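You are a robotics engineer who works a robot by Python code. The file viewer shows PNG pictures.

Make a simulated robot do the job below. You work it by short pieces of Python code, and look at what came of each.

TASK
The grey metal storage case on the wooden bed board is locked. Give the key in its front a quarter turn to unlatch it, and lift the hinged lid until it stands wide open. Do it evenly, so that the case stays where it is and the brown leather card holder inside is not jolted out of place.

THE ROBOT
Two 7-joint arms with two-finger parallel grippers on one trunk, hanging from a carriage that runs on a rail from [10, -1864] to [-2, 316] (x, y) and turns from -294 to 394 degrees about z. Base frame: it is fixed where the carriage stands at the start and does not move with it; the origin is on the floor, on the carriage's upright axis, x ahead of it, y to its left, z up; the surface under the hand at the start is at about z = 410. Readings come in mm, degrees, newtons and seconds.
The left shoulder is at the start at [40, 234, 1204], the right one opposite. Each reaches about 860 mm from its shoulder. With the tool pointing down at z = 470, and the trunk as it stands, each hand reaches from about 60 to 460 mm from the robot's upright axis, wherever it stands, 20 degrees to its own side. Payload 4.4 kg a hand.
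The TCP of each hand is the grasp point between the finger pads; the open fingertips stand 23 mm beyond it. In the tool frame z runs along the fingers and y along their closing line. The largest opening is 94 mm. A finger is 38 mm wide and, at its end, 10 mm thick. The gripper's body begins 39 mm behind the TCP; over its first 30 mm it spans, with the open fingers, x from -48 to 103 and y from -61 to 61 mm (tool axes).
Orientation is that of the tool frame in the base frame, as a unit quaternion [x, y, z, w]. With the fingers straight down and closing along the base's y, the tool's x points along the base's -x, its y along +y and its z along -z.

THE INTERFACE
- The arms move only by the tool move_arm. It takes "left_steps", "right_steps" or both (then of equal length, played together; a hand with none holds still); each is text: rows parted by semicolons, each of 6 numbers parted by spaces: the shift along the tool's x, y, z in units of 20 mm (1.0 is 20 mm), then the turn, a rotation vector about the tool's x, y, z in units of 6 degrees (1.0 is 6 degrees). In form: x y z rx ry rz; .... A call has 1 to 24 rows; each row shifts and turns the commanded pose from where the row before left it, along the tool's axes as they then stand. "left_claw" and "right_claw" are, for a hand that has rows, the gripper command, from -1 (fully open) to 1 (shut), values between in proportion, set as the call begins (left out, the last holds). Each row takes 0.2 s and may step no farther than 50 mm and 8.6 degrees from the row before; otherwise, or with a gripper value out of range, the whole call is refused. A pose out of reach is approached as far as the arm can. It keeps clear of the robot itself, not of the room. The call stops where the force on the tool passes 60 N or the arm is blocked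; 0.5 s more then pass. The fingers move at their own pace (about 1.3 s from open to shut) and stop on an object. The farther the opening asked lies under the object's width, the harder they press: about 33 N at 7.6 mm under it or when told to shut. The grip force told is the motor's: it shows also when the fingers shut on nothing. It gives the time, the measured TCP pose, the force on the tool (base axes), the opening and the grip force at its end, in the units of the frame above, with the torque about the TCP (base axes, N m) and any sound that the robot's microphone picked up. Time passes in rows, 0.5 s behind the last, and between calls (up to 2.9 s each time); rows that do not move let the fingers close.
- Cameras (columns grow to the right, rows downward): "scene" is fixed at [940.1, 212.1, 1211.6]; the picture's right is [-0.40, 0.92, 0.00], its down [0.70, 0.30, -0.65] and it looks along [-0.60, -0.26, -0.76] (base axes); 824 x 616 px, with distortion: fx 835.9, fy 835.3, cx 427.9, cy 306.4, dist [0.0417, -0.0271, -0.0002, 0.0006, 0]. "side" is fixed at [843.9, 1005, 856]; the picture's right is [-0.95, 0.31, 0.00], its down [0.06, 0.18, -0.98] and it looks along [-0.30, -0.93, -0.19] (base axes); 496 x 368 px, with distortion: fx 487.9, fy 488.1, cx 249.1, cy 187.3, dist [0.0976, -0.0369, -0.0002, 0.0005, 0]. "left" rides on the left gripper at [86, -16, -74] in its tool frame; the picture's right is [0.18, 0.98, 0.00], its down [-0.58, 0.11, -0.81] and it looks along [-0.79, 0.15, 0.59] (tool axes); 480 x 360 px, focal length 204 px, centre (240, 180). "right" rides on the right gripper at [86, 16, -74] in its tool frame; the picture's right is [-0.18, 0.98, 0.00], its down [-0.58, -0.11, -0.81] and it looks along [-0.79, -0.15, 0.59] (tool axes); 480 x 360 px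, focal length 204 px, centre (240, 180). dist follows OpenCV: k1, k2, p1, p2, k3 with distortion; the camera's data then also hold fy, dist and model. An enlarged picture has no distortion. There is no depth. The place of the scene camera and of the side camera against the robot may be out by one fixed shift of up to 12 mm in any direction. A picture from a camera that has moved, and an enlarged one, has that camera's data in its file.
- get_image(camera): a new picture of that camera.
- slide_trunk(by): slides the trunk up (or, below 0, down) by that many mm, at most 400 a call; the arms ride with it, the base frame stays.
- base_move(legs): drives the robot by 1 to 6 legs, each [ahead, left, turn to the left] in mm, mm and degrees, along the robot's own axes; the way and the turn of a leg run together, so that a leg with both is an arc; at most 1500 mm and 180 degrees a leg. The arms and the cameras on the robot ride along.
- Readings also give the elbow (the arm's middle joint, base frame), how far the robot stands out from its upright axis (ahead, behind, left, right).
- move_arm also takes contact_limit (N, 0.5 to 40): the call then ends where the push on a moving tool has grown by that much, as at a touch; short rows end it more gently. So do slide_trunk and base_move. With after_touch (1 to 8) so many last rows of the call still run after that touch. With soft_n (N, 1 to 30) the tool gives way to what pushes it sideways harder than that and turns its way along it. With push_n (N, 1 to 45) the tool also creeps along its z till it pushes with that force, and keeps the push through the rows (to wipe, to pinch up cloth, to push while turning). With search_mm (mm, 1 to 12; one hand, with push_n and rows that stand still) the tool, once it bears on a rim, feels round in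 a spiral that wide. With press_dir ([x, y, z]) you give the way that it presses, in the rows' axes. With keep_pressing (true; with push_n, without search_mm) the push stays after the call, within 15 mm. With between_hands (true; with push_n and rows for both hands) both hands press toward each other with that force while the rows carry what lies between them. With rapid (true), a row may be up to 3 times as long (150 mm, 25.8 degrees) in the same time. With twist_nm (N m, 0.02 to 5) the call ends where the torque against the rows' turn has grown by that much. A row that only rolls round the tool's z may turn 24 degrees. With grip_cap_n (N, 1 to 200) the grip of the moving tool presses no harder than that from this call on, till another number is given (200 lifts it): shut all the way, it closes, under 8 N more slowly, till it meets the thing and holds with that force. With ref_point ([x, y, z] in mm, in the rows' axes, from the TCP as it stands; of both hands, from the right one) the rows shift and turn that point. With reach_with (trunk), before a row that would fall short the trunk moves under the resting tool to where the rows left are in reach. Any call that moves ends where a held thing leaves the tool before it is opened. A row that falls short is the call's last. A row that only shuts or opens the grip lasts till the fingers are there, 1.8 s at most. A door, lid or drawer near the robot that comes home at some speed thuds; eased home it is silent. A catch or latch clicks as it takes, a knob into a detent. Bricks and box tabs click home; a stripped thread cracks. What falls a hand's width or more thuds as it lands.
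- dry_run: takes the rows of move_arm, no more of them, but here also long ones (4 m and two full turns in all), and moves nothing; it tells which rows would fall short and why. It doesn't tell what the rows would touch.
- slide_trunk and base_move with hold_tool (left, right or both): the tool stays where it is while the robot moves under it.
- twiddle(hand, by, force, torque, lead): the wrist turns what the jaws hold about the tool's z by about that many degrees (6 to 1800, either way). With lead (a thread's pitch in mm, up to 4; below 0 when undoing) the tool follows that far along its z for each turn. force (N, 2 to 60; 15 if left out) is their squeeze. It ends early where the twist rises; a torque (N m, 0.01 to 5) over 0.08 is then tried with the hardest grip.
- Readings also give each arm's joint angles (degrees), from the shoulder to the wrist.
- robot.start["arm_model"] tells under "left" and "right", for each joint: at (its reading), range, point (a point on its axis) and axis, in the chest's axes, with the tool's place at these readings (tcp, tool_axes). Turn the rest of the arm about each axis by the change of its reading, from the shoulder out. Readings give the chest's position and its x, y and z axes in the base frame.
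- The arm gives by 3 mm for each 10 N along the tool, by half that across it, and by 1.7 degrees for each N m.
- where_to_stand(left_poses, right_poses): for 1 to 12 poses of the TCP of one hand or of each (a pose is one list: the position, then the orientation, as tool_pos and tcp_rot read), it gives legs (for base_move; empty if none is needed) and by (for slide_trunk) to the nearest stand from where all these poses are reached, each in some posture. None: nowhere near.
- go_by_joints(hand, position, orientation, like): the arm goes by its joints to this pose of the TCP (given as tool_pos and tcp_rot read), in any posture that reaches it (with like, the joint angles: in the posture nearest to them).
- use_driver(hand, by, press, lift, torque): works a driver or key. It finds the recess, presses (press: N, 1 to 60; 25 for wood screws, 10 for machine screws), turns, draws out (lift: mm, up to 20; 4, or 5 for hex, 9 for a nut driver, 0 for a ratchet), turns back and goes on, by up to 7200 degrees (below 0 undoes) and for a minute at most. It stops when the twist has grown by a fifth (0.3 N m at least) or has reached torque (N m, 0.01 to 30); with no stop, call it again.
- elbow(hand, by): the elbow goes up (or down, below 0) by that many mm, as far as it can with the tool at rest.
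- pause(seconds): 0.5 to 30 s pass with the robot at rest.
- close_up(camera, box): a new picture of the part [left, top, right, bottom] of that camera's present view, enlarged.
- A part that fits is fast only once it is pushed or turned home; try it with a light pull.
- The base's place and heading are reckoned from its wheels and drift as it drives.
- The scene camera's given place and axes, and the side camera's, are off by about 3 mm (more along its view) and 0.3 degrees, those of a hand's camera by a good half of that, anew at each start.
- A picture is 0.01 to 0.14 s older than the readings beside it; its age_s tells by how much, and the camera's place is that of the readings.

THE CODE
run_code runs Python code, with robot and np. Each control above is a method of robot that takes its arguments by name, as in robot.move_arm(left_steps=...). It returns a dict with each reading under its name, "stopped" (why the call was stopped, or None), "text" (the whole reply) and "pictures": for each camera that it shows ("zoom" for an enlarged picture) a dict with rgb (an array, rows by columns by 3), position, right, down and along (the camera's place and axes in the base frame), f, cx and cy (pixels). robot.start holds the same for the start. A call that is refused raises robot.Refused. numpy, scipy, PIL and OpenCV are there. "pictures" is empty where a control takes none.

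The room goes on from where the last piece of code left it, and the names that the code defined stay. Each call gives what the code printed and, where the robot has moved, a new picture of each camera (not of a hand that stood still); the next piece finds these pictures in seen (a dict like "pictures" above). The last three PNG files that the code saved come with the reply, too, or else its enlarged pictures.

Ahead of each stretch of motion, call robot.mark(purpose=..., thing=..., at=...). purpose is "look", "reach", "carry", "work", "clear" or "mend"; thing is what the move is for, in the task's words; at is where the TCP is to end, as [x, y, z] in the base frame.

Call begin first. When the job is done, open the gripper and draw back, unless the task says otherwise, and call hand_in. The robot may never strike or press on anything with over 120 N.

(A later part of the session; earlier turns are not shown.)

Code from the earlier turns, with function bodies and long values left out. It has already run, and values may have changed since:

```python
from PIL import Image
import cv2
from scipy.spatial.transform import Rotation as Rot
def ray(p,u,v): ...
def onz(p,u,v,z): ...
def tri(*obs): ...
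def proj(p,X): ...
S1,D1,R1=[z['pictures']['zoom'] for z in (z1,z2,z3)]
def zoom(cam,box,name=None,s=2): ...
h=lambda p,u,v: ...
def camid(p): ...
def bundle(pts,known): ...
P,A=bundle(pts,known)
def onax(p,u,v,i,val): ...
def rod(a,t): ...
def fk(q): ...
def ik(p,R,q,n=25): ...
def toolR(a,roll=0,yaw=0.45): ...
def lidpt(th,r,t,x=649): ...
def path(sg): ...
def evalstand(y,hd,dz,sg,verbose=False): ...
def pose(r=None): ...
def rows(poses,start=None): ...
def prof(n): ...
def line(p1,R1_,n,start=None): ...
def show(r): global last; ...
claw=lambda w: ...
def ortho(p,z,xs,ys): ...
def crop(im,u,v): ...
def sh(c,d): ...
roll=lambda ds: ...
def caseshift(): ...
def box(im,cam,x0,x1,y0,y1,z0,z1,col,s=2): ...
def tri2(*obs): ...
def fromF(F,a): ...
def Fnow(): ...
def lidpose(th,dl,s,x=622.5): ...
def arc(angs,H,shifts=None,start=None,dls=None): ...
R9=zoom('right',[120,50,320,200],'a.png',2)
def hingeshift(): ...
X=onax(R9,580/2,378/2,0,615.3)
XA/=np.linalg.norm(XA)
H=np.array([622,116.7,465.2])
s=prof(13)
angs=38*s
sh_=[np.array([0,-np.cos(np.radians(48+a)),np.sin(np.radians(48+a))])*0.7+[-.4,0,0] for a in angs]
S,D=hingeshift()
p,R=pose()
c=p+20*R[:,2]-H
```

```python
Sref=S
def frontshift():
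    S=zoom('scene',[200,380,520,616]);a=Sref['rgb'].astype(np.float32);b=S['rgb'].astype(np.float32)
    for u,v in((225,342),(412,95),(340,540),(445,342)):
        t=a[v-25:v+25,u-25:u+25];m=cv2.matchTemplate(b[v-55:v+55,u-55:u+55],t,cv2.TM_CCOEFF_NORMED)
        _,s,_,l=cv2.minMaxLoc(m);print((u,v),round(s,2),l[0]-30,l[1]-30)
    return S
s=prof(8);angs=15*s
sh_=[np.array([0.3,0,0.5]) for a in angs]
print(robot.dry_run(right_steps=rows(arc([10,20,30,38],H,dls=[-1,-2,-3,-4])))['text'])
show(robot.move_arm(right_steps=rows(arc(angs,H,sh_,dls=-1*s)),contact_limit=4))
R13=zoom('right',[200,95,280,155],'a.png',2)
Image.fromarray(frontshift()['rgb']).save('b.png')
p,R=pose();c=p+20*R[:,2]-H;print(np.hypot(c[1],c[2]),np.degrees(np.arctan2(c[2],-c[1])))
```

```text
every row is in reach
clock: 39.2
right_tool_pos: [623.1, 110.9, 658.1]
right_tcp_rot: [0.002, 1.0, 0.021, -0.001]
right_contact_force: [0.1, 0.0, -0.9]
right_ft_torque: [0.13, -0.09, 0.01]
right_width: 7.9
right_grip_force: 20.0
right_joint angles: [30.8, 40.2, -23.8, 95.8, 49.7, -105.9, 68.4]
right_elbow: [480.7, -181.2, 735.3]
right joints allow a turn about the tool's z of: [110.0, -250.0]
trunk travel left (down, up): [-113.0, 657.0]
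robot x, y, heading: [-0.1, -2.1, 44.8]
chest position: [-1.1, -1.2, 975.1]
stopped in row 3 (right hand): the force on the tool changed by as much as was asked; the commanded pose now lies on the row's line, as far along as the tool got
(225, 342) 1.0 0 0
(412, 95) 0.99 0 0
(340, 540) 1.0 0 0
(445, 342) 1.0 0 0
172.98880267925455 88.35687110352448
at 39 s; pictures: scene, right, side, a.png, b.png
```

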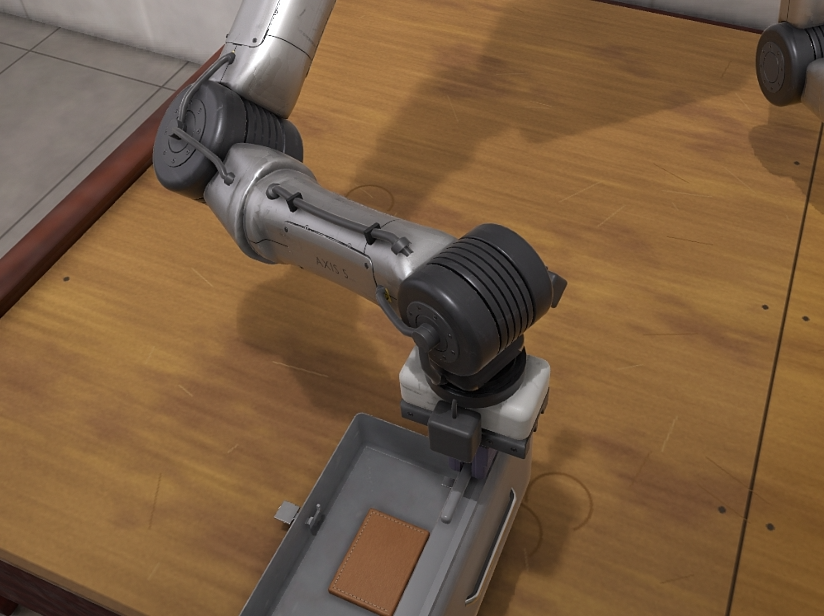

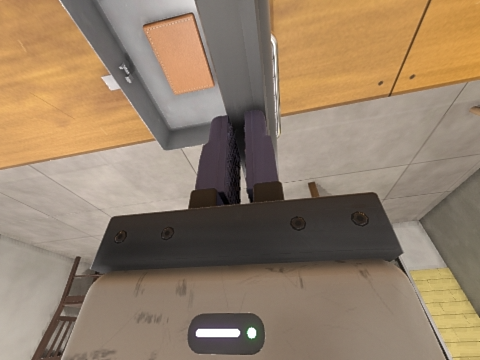

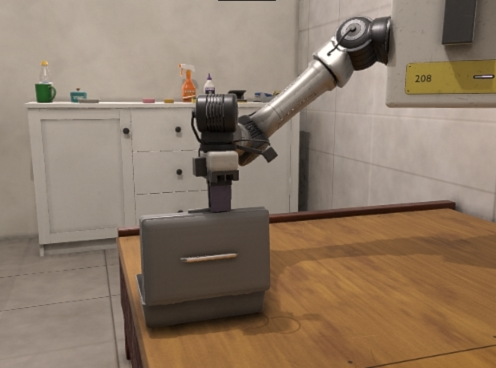

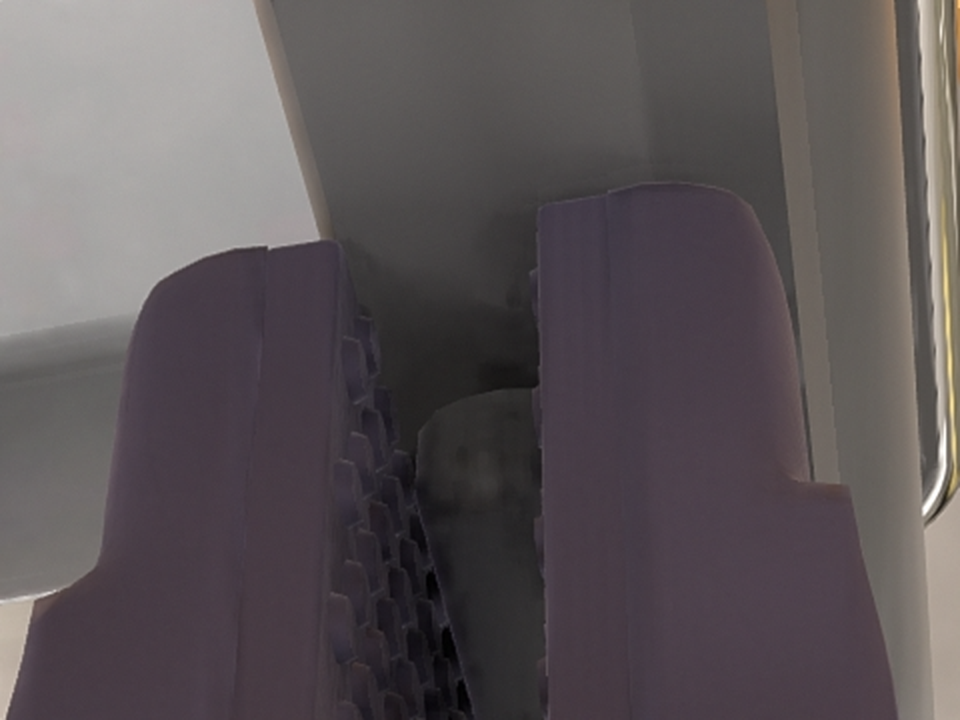

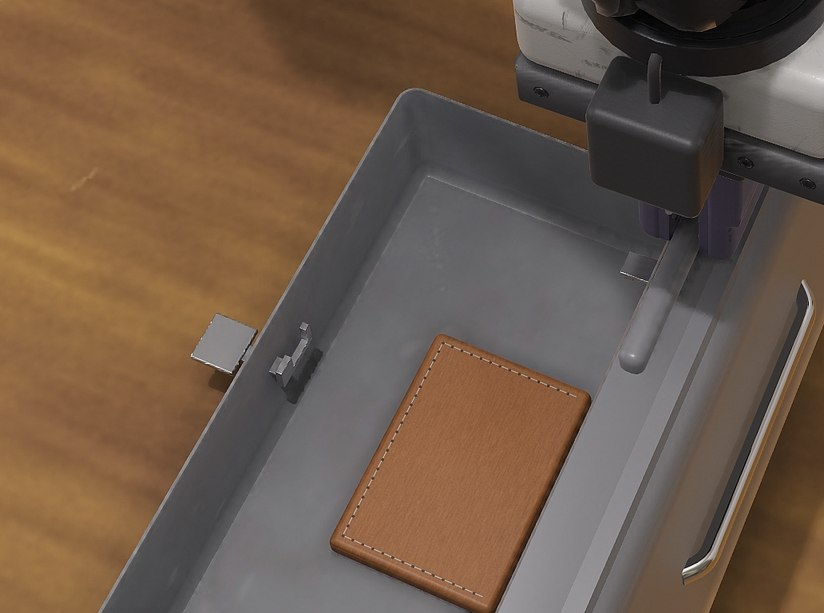

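```python
s=prof(8);angs=13*s
show(robot.move_arm(right_steps=rows(arc(angs,H,dls=-1*s)),contact_limit=7))
R13=zoom('right',[200,95,280,155],'a.png',2)
Image.fromarray(frontshift()['rgb']).save('b.png')
p,R=pose();c=p+20*R[:,2]-H;print(np.hypot(c[1],c[2]),np.degrees(np.arctan2(c[2],-c[1])))
```

```text
clock: 41.6
right_tool_pos: [621.7, 152.7, 652.9]
right_tcp_rot: [0.001, 0.996, -0.085, 0.0]
right_contact_force: [-0.8, 1.9, 2.7]
right_ft_torque: [0.04, -0.13, -0.26]
right_width: 7.4
right_grip_force: 19.9
right_joint angles: [47.1, 39.3, -47.0, 85.0, 54.4, -107.4, 75.3]
right_elbow: [514.7, -127.4, 783.3]
right joints allow a turn about the tool's z of: [100.0, -250.0]
trunk travel left (down, up): [-113.0, 657.0]
robot x, y, heading: [-0.1, -2.1, 44.8]
chest position: [-0.7, -0.1, 977.2]
(225, 342) 0.91 0 0
(412, 95) 0.84 0 0
(340, 540) 0.99 1 0
(445, 342) 0.96 0 0
171.12526736375315 100.985944522019
at 42 s; pictures: scene, right, side, a.png, b.png
```

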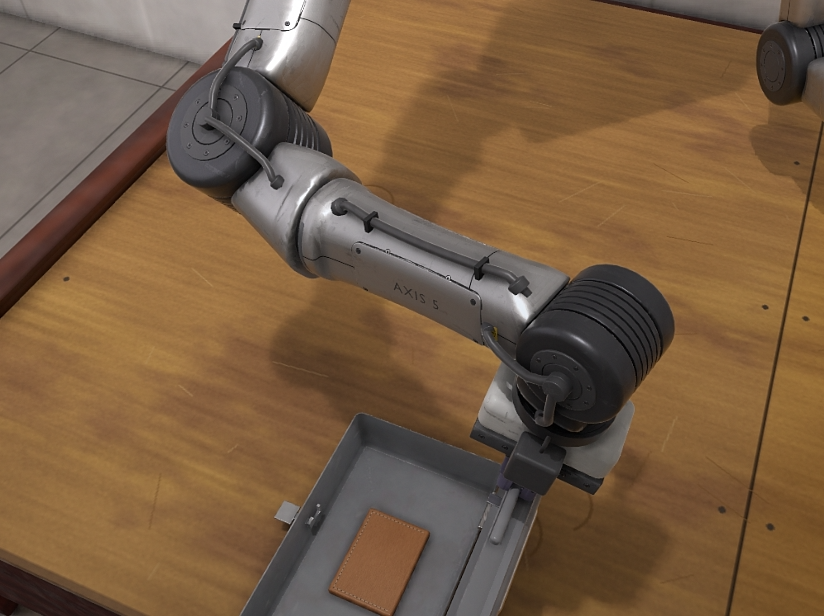

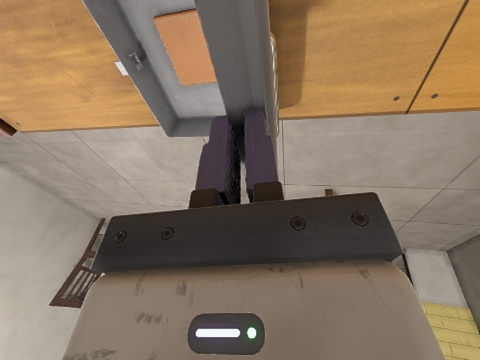

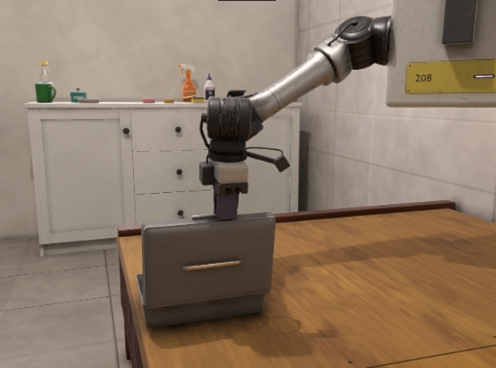

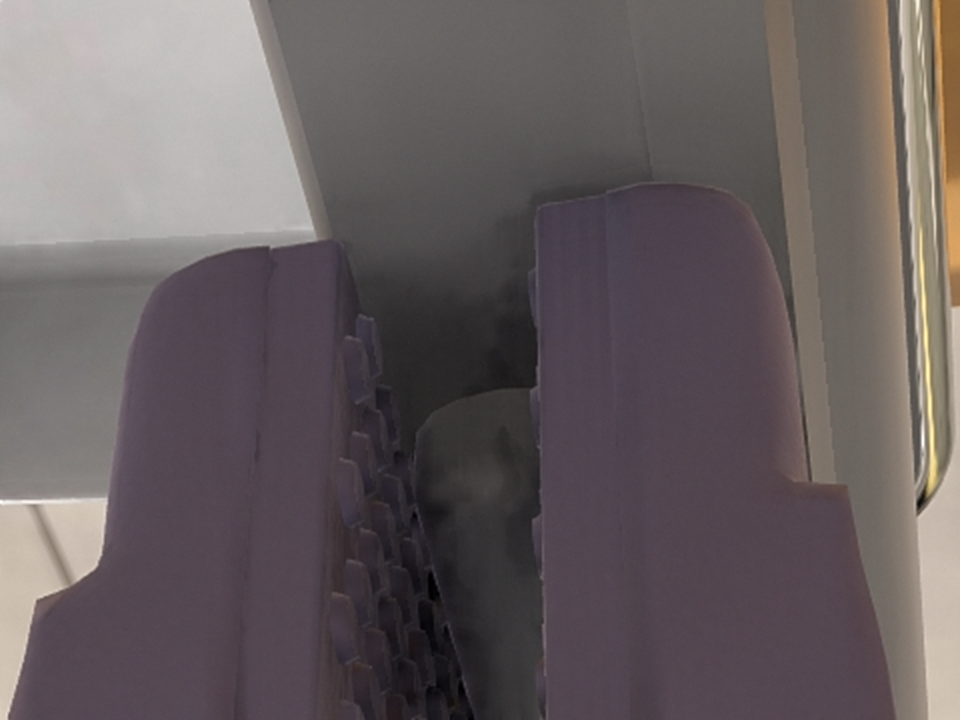

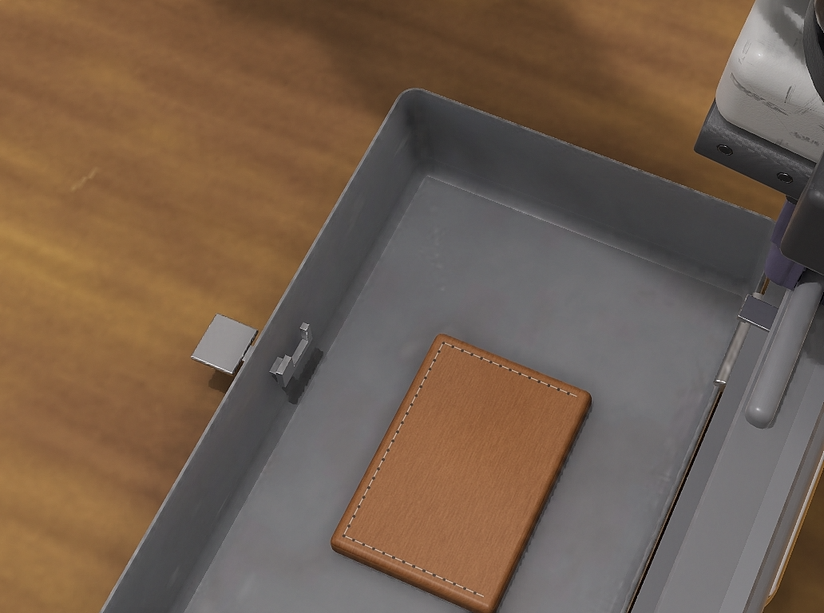

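```python
s=prof(8);angs=6.5*s
sh_=[np.array([0,-.25,-.97])*0.5*min(1,3*k) for k in s]
show(robot.move_arm(right_steps=rows(arc(angs,H,sh_)),right_claw=claw(30)))
R14=zoom('right',[180,80,300,170],'a.png',2)
Image.fromarray(frontshift()['rgb']).save('b.png')
p,R=pose();c=p+20*R[:,2]-H;print(np.hypot(c[1],c[2]),np.degrees(np.arctan2(c[2],-c[1])))
```

```text
clock: 43.5
right_tool_pos: [620.6, 173.4, 648.5]
right_tcp_rot: [-0.001, 0.99, -0.144, -0.003]
right_contact_force: [0.5, -0.2, 0.3]
right_ft_torque: [0.04, 0.02, 0.03]
right_width: 29.8
right_grip_force: 0.1
right_joint angles: [56.7, 37.5, -62.1, 77.9, 60.5, -106.4, 78.2]
right_elbow: [529.0, -94.6, 818.6]
right joints allow a turn about the tool's z of: [100.0, -250.0]
trunk travel left (down, up): [-113.0, 657.0]
robot x, y, heading: [-0.1, -2.1, 44.8]
chest position: [0.3, -0.3, 978.4]
(225, 342) 0.91 0 0
(412, 95) 0.96 0 0
(340, 540) 0.99 1 0
(445, 342) 0.96 0 0
171.87086906376604 107.26237203977793
at 44 s; pictures: scene, right, side, a.png, b.png
```

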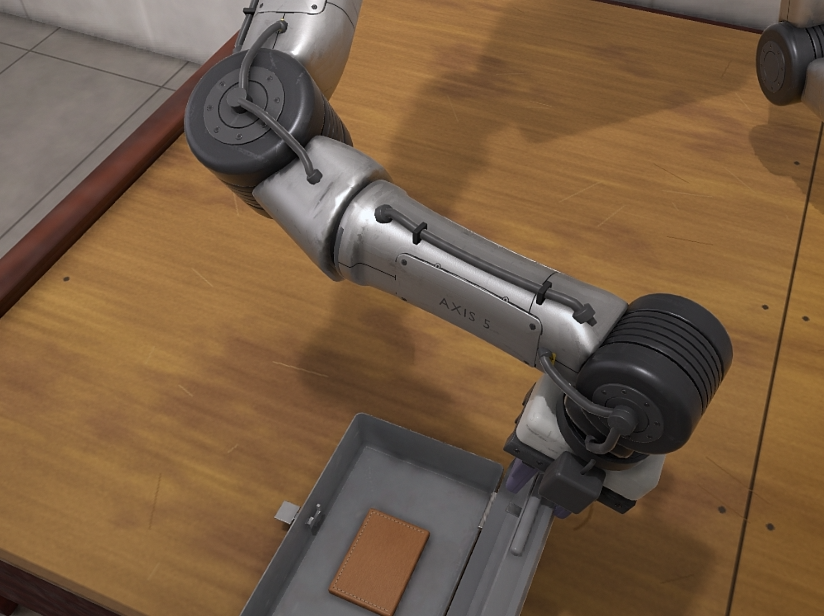

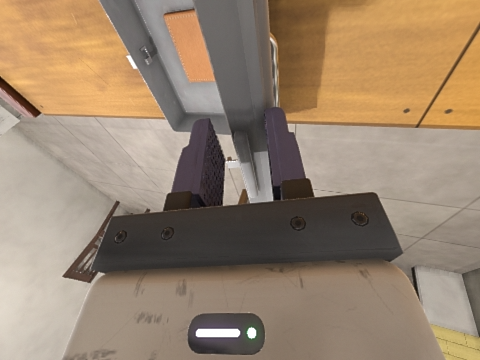

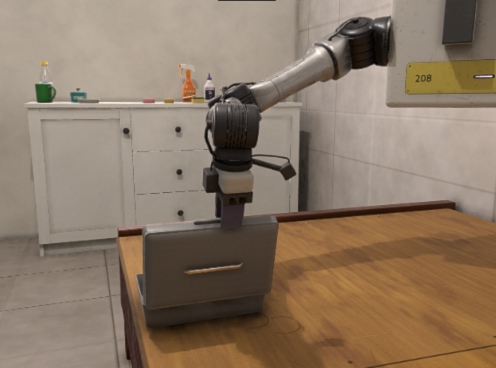

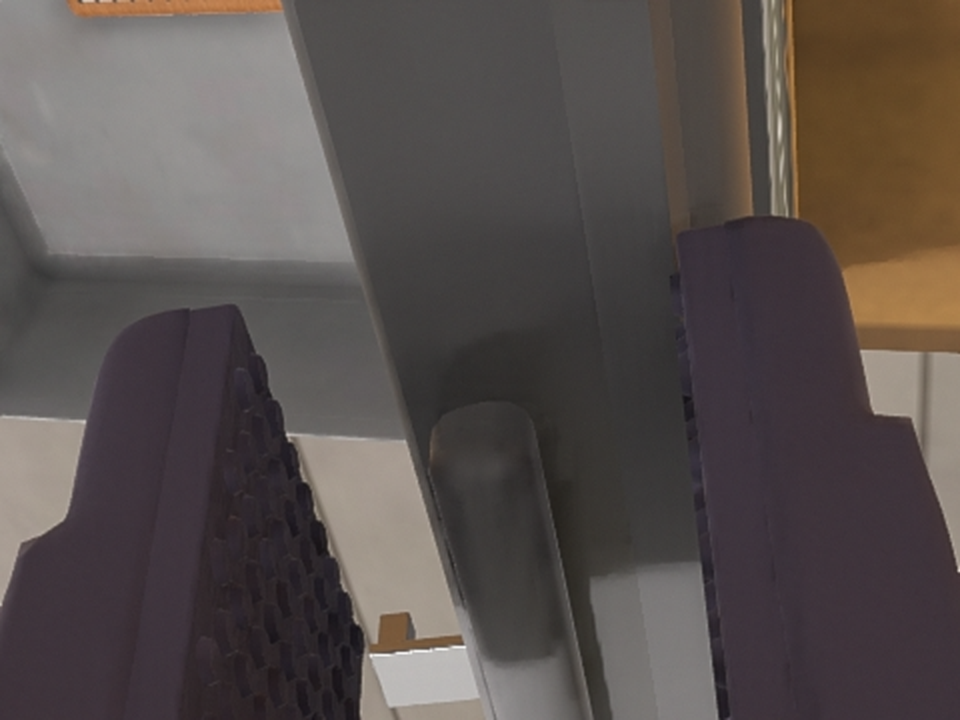

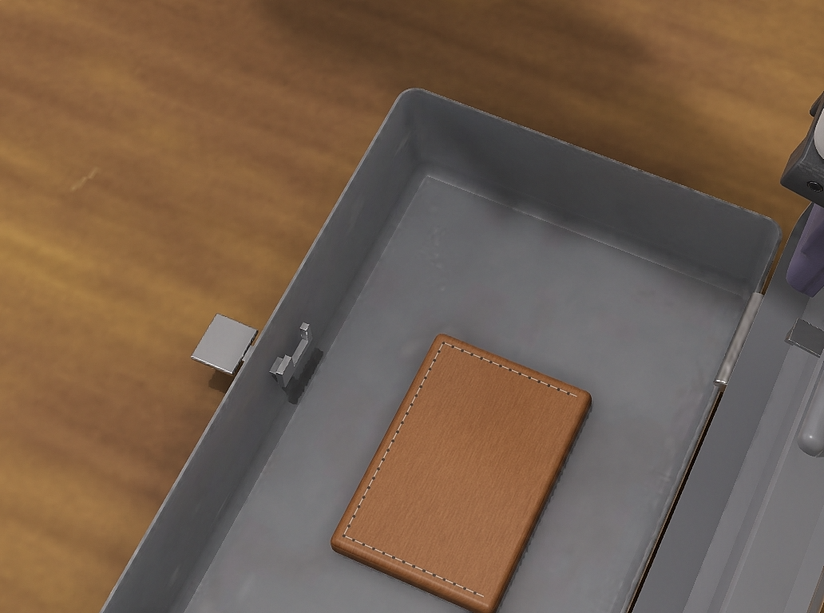

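```python
p,R=pose()
end=np.array([575,180,735.]);Re=toolR(92,-90)
rv=Rot.from_matrix(Re@R.T).as_rotvec();c1=p-50*R[:,2]
ps=[((1-k)**2*p+2*k*(1-k)*c1+k*k*end,Rot.from_rotvec(k*k*rv).as_matrix()@R) for k in (0.08,.22,.4,.58,.75,.88,.96,1)]
d=robot.dry_run(right_steps=rows(ps))['text'];print(d)
if 'every row' in d:
    robot.mark(purpose='clear',thing='lid',at=end.tolist())
    show(robot.move_arm(right_steps=rows(ps),right_claw=-1))
frontshift();hingeshift()
zoom('scene',[220,370,620,616],'a.png',1)
Df=zoom('side',[110,195,310,345],'b.png',2)
im=np.array(Image.open('b.png'))
for th,col in((95,(0,255,0)),(105,(255,0,0)),(115,(0,0,255))):
    for x in(594,704):
        u,v=proj(A(Df),lidpt(th,85.5,29.5,x)+[0,8.5,-.8])*2;cv2.circle(im,(int(u),int(v)),3,col,-1)
Image.fromarray(im).save('b.png')
# card holder relative to the case: first view vs now
print(onz(R9,172/2,92/2,417), onz(A(Sref),440,334,419))
```

```text
every row is in reach
clock: 45.5
right_tool_pos: [575.4, 180.6, 732.9]
right_tcp_rot: [-0.005, 1.0, -0.018, 0.001]
right_contact_force: [-0.3, 0.2, 0.6]
right_ft_torque: [-0.01, 0.04, 0.03]
right_width: 93.9
right_grip_force: 0.0
right_joint angles: [60.9, 45.6, -61.5, 98.0, 70.9, -101.2, 90.0]
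right_elbow: [547.2, -134.9, 854.0]
right joints allow a turn about the tool's z of: [90.0, -260.0]
trunk travel left (down, up): [-113.0, 657.0]
robot x, y, heading: [-0.1, -2.1, 44.8]
chest position: [0.4, -0.5, 978.9]
(225, 342) 0.91 0 0
(412, 95) 0.93 0 0
(340, 540) 0.99 1 0
(445, 342) 0.96 0 0
scene (710, 378) 0.65 [ 4.7 -6.9  0. ]
scene (746, 292) 0.56 [-0.1  5.7  0. ]
side (90, 290) 0.99 [-0.2  7.2 -0. ]
side (430, 243) 0.97 [2.3 9.1 0. ]
[602.91707532  -2.63674251 417.        ] [600.47354351  -2.22378983 419.        ]
at 45 s; pictures: scene, right, side, a.png, b.png
```

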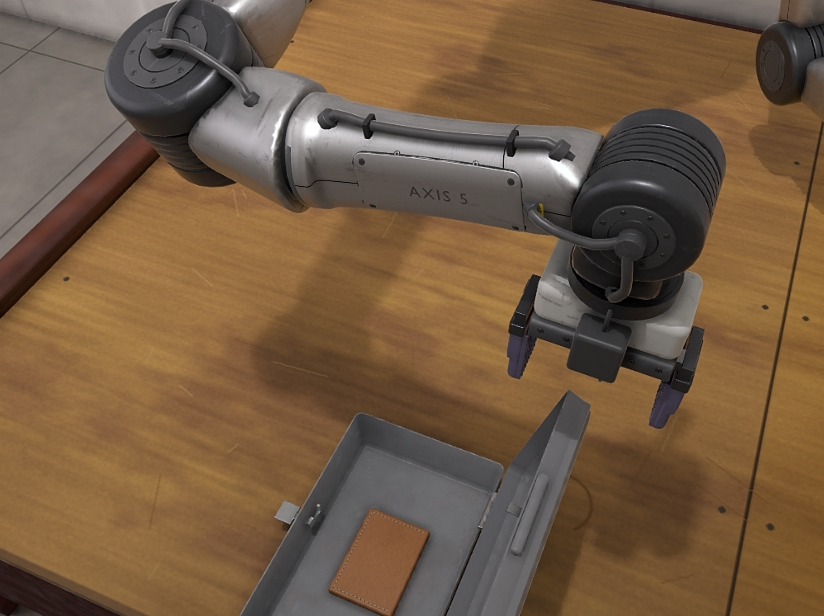

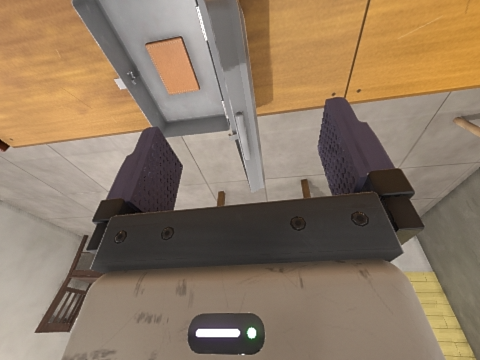

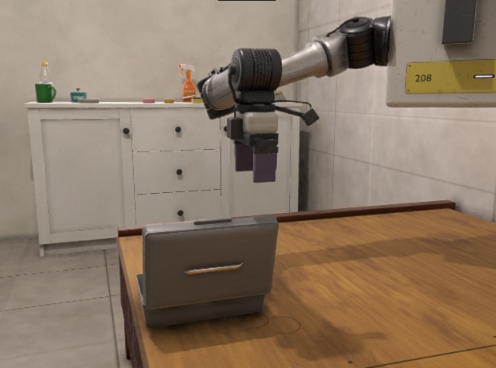

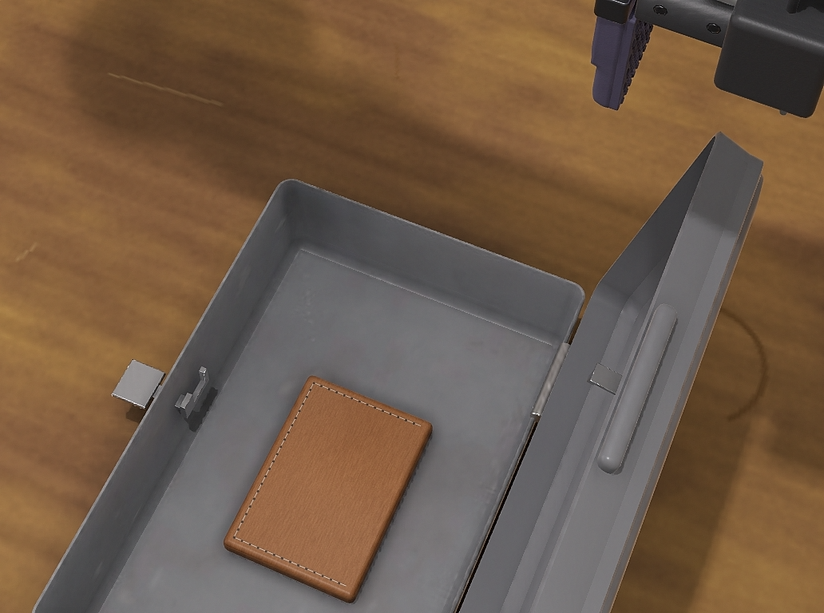

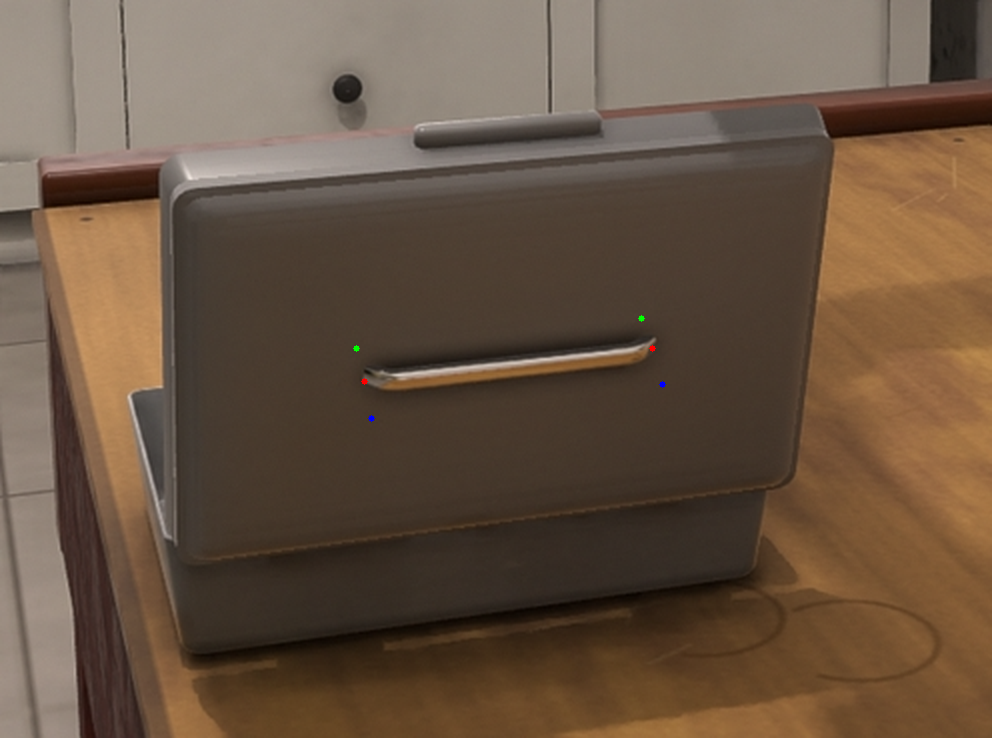

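Request:
hand_in()

```text
Handed in.
```

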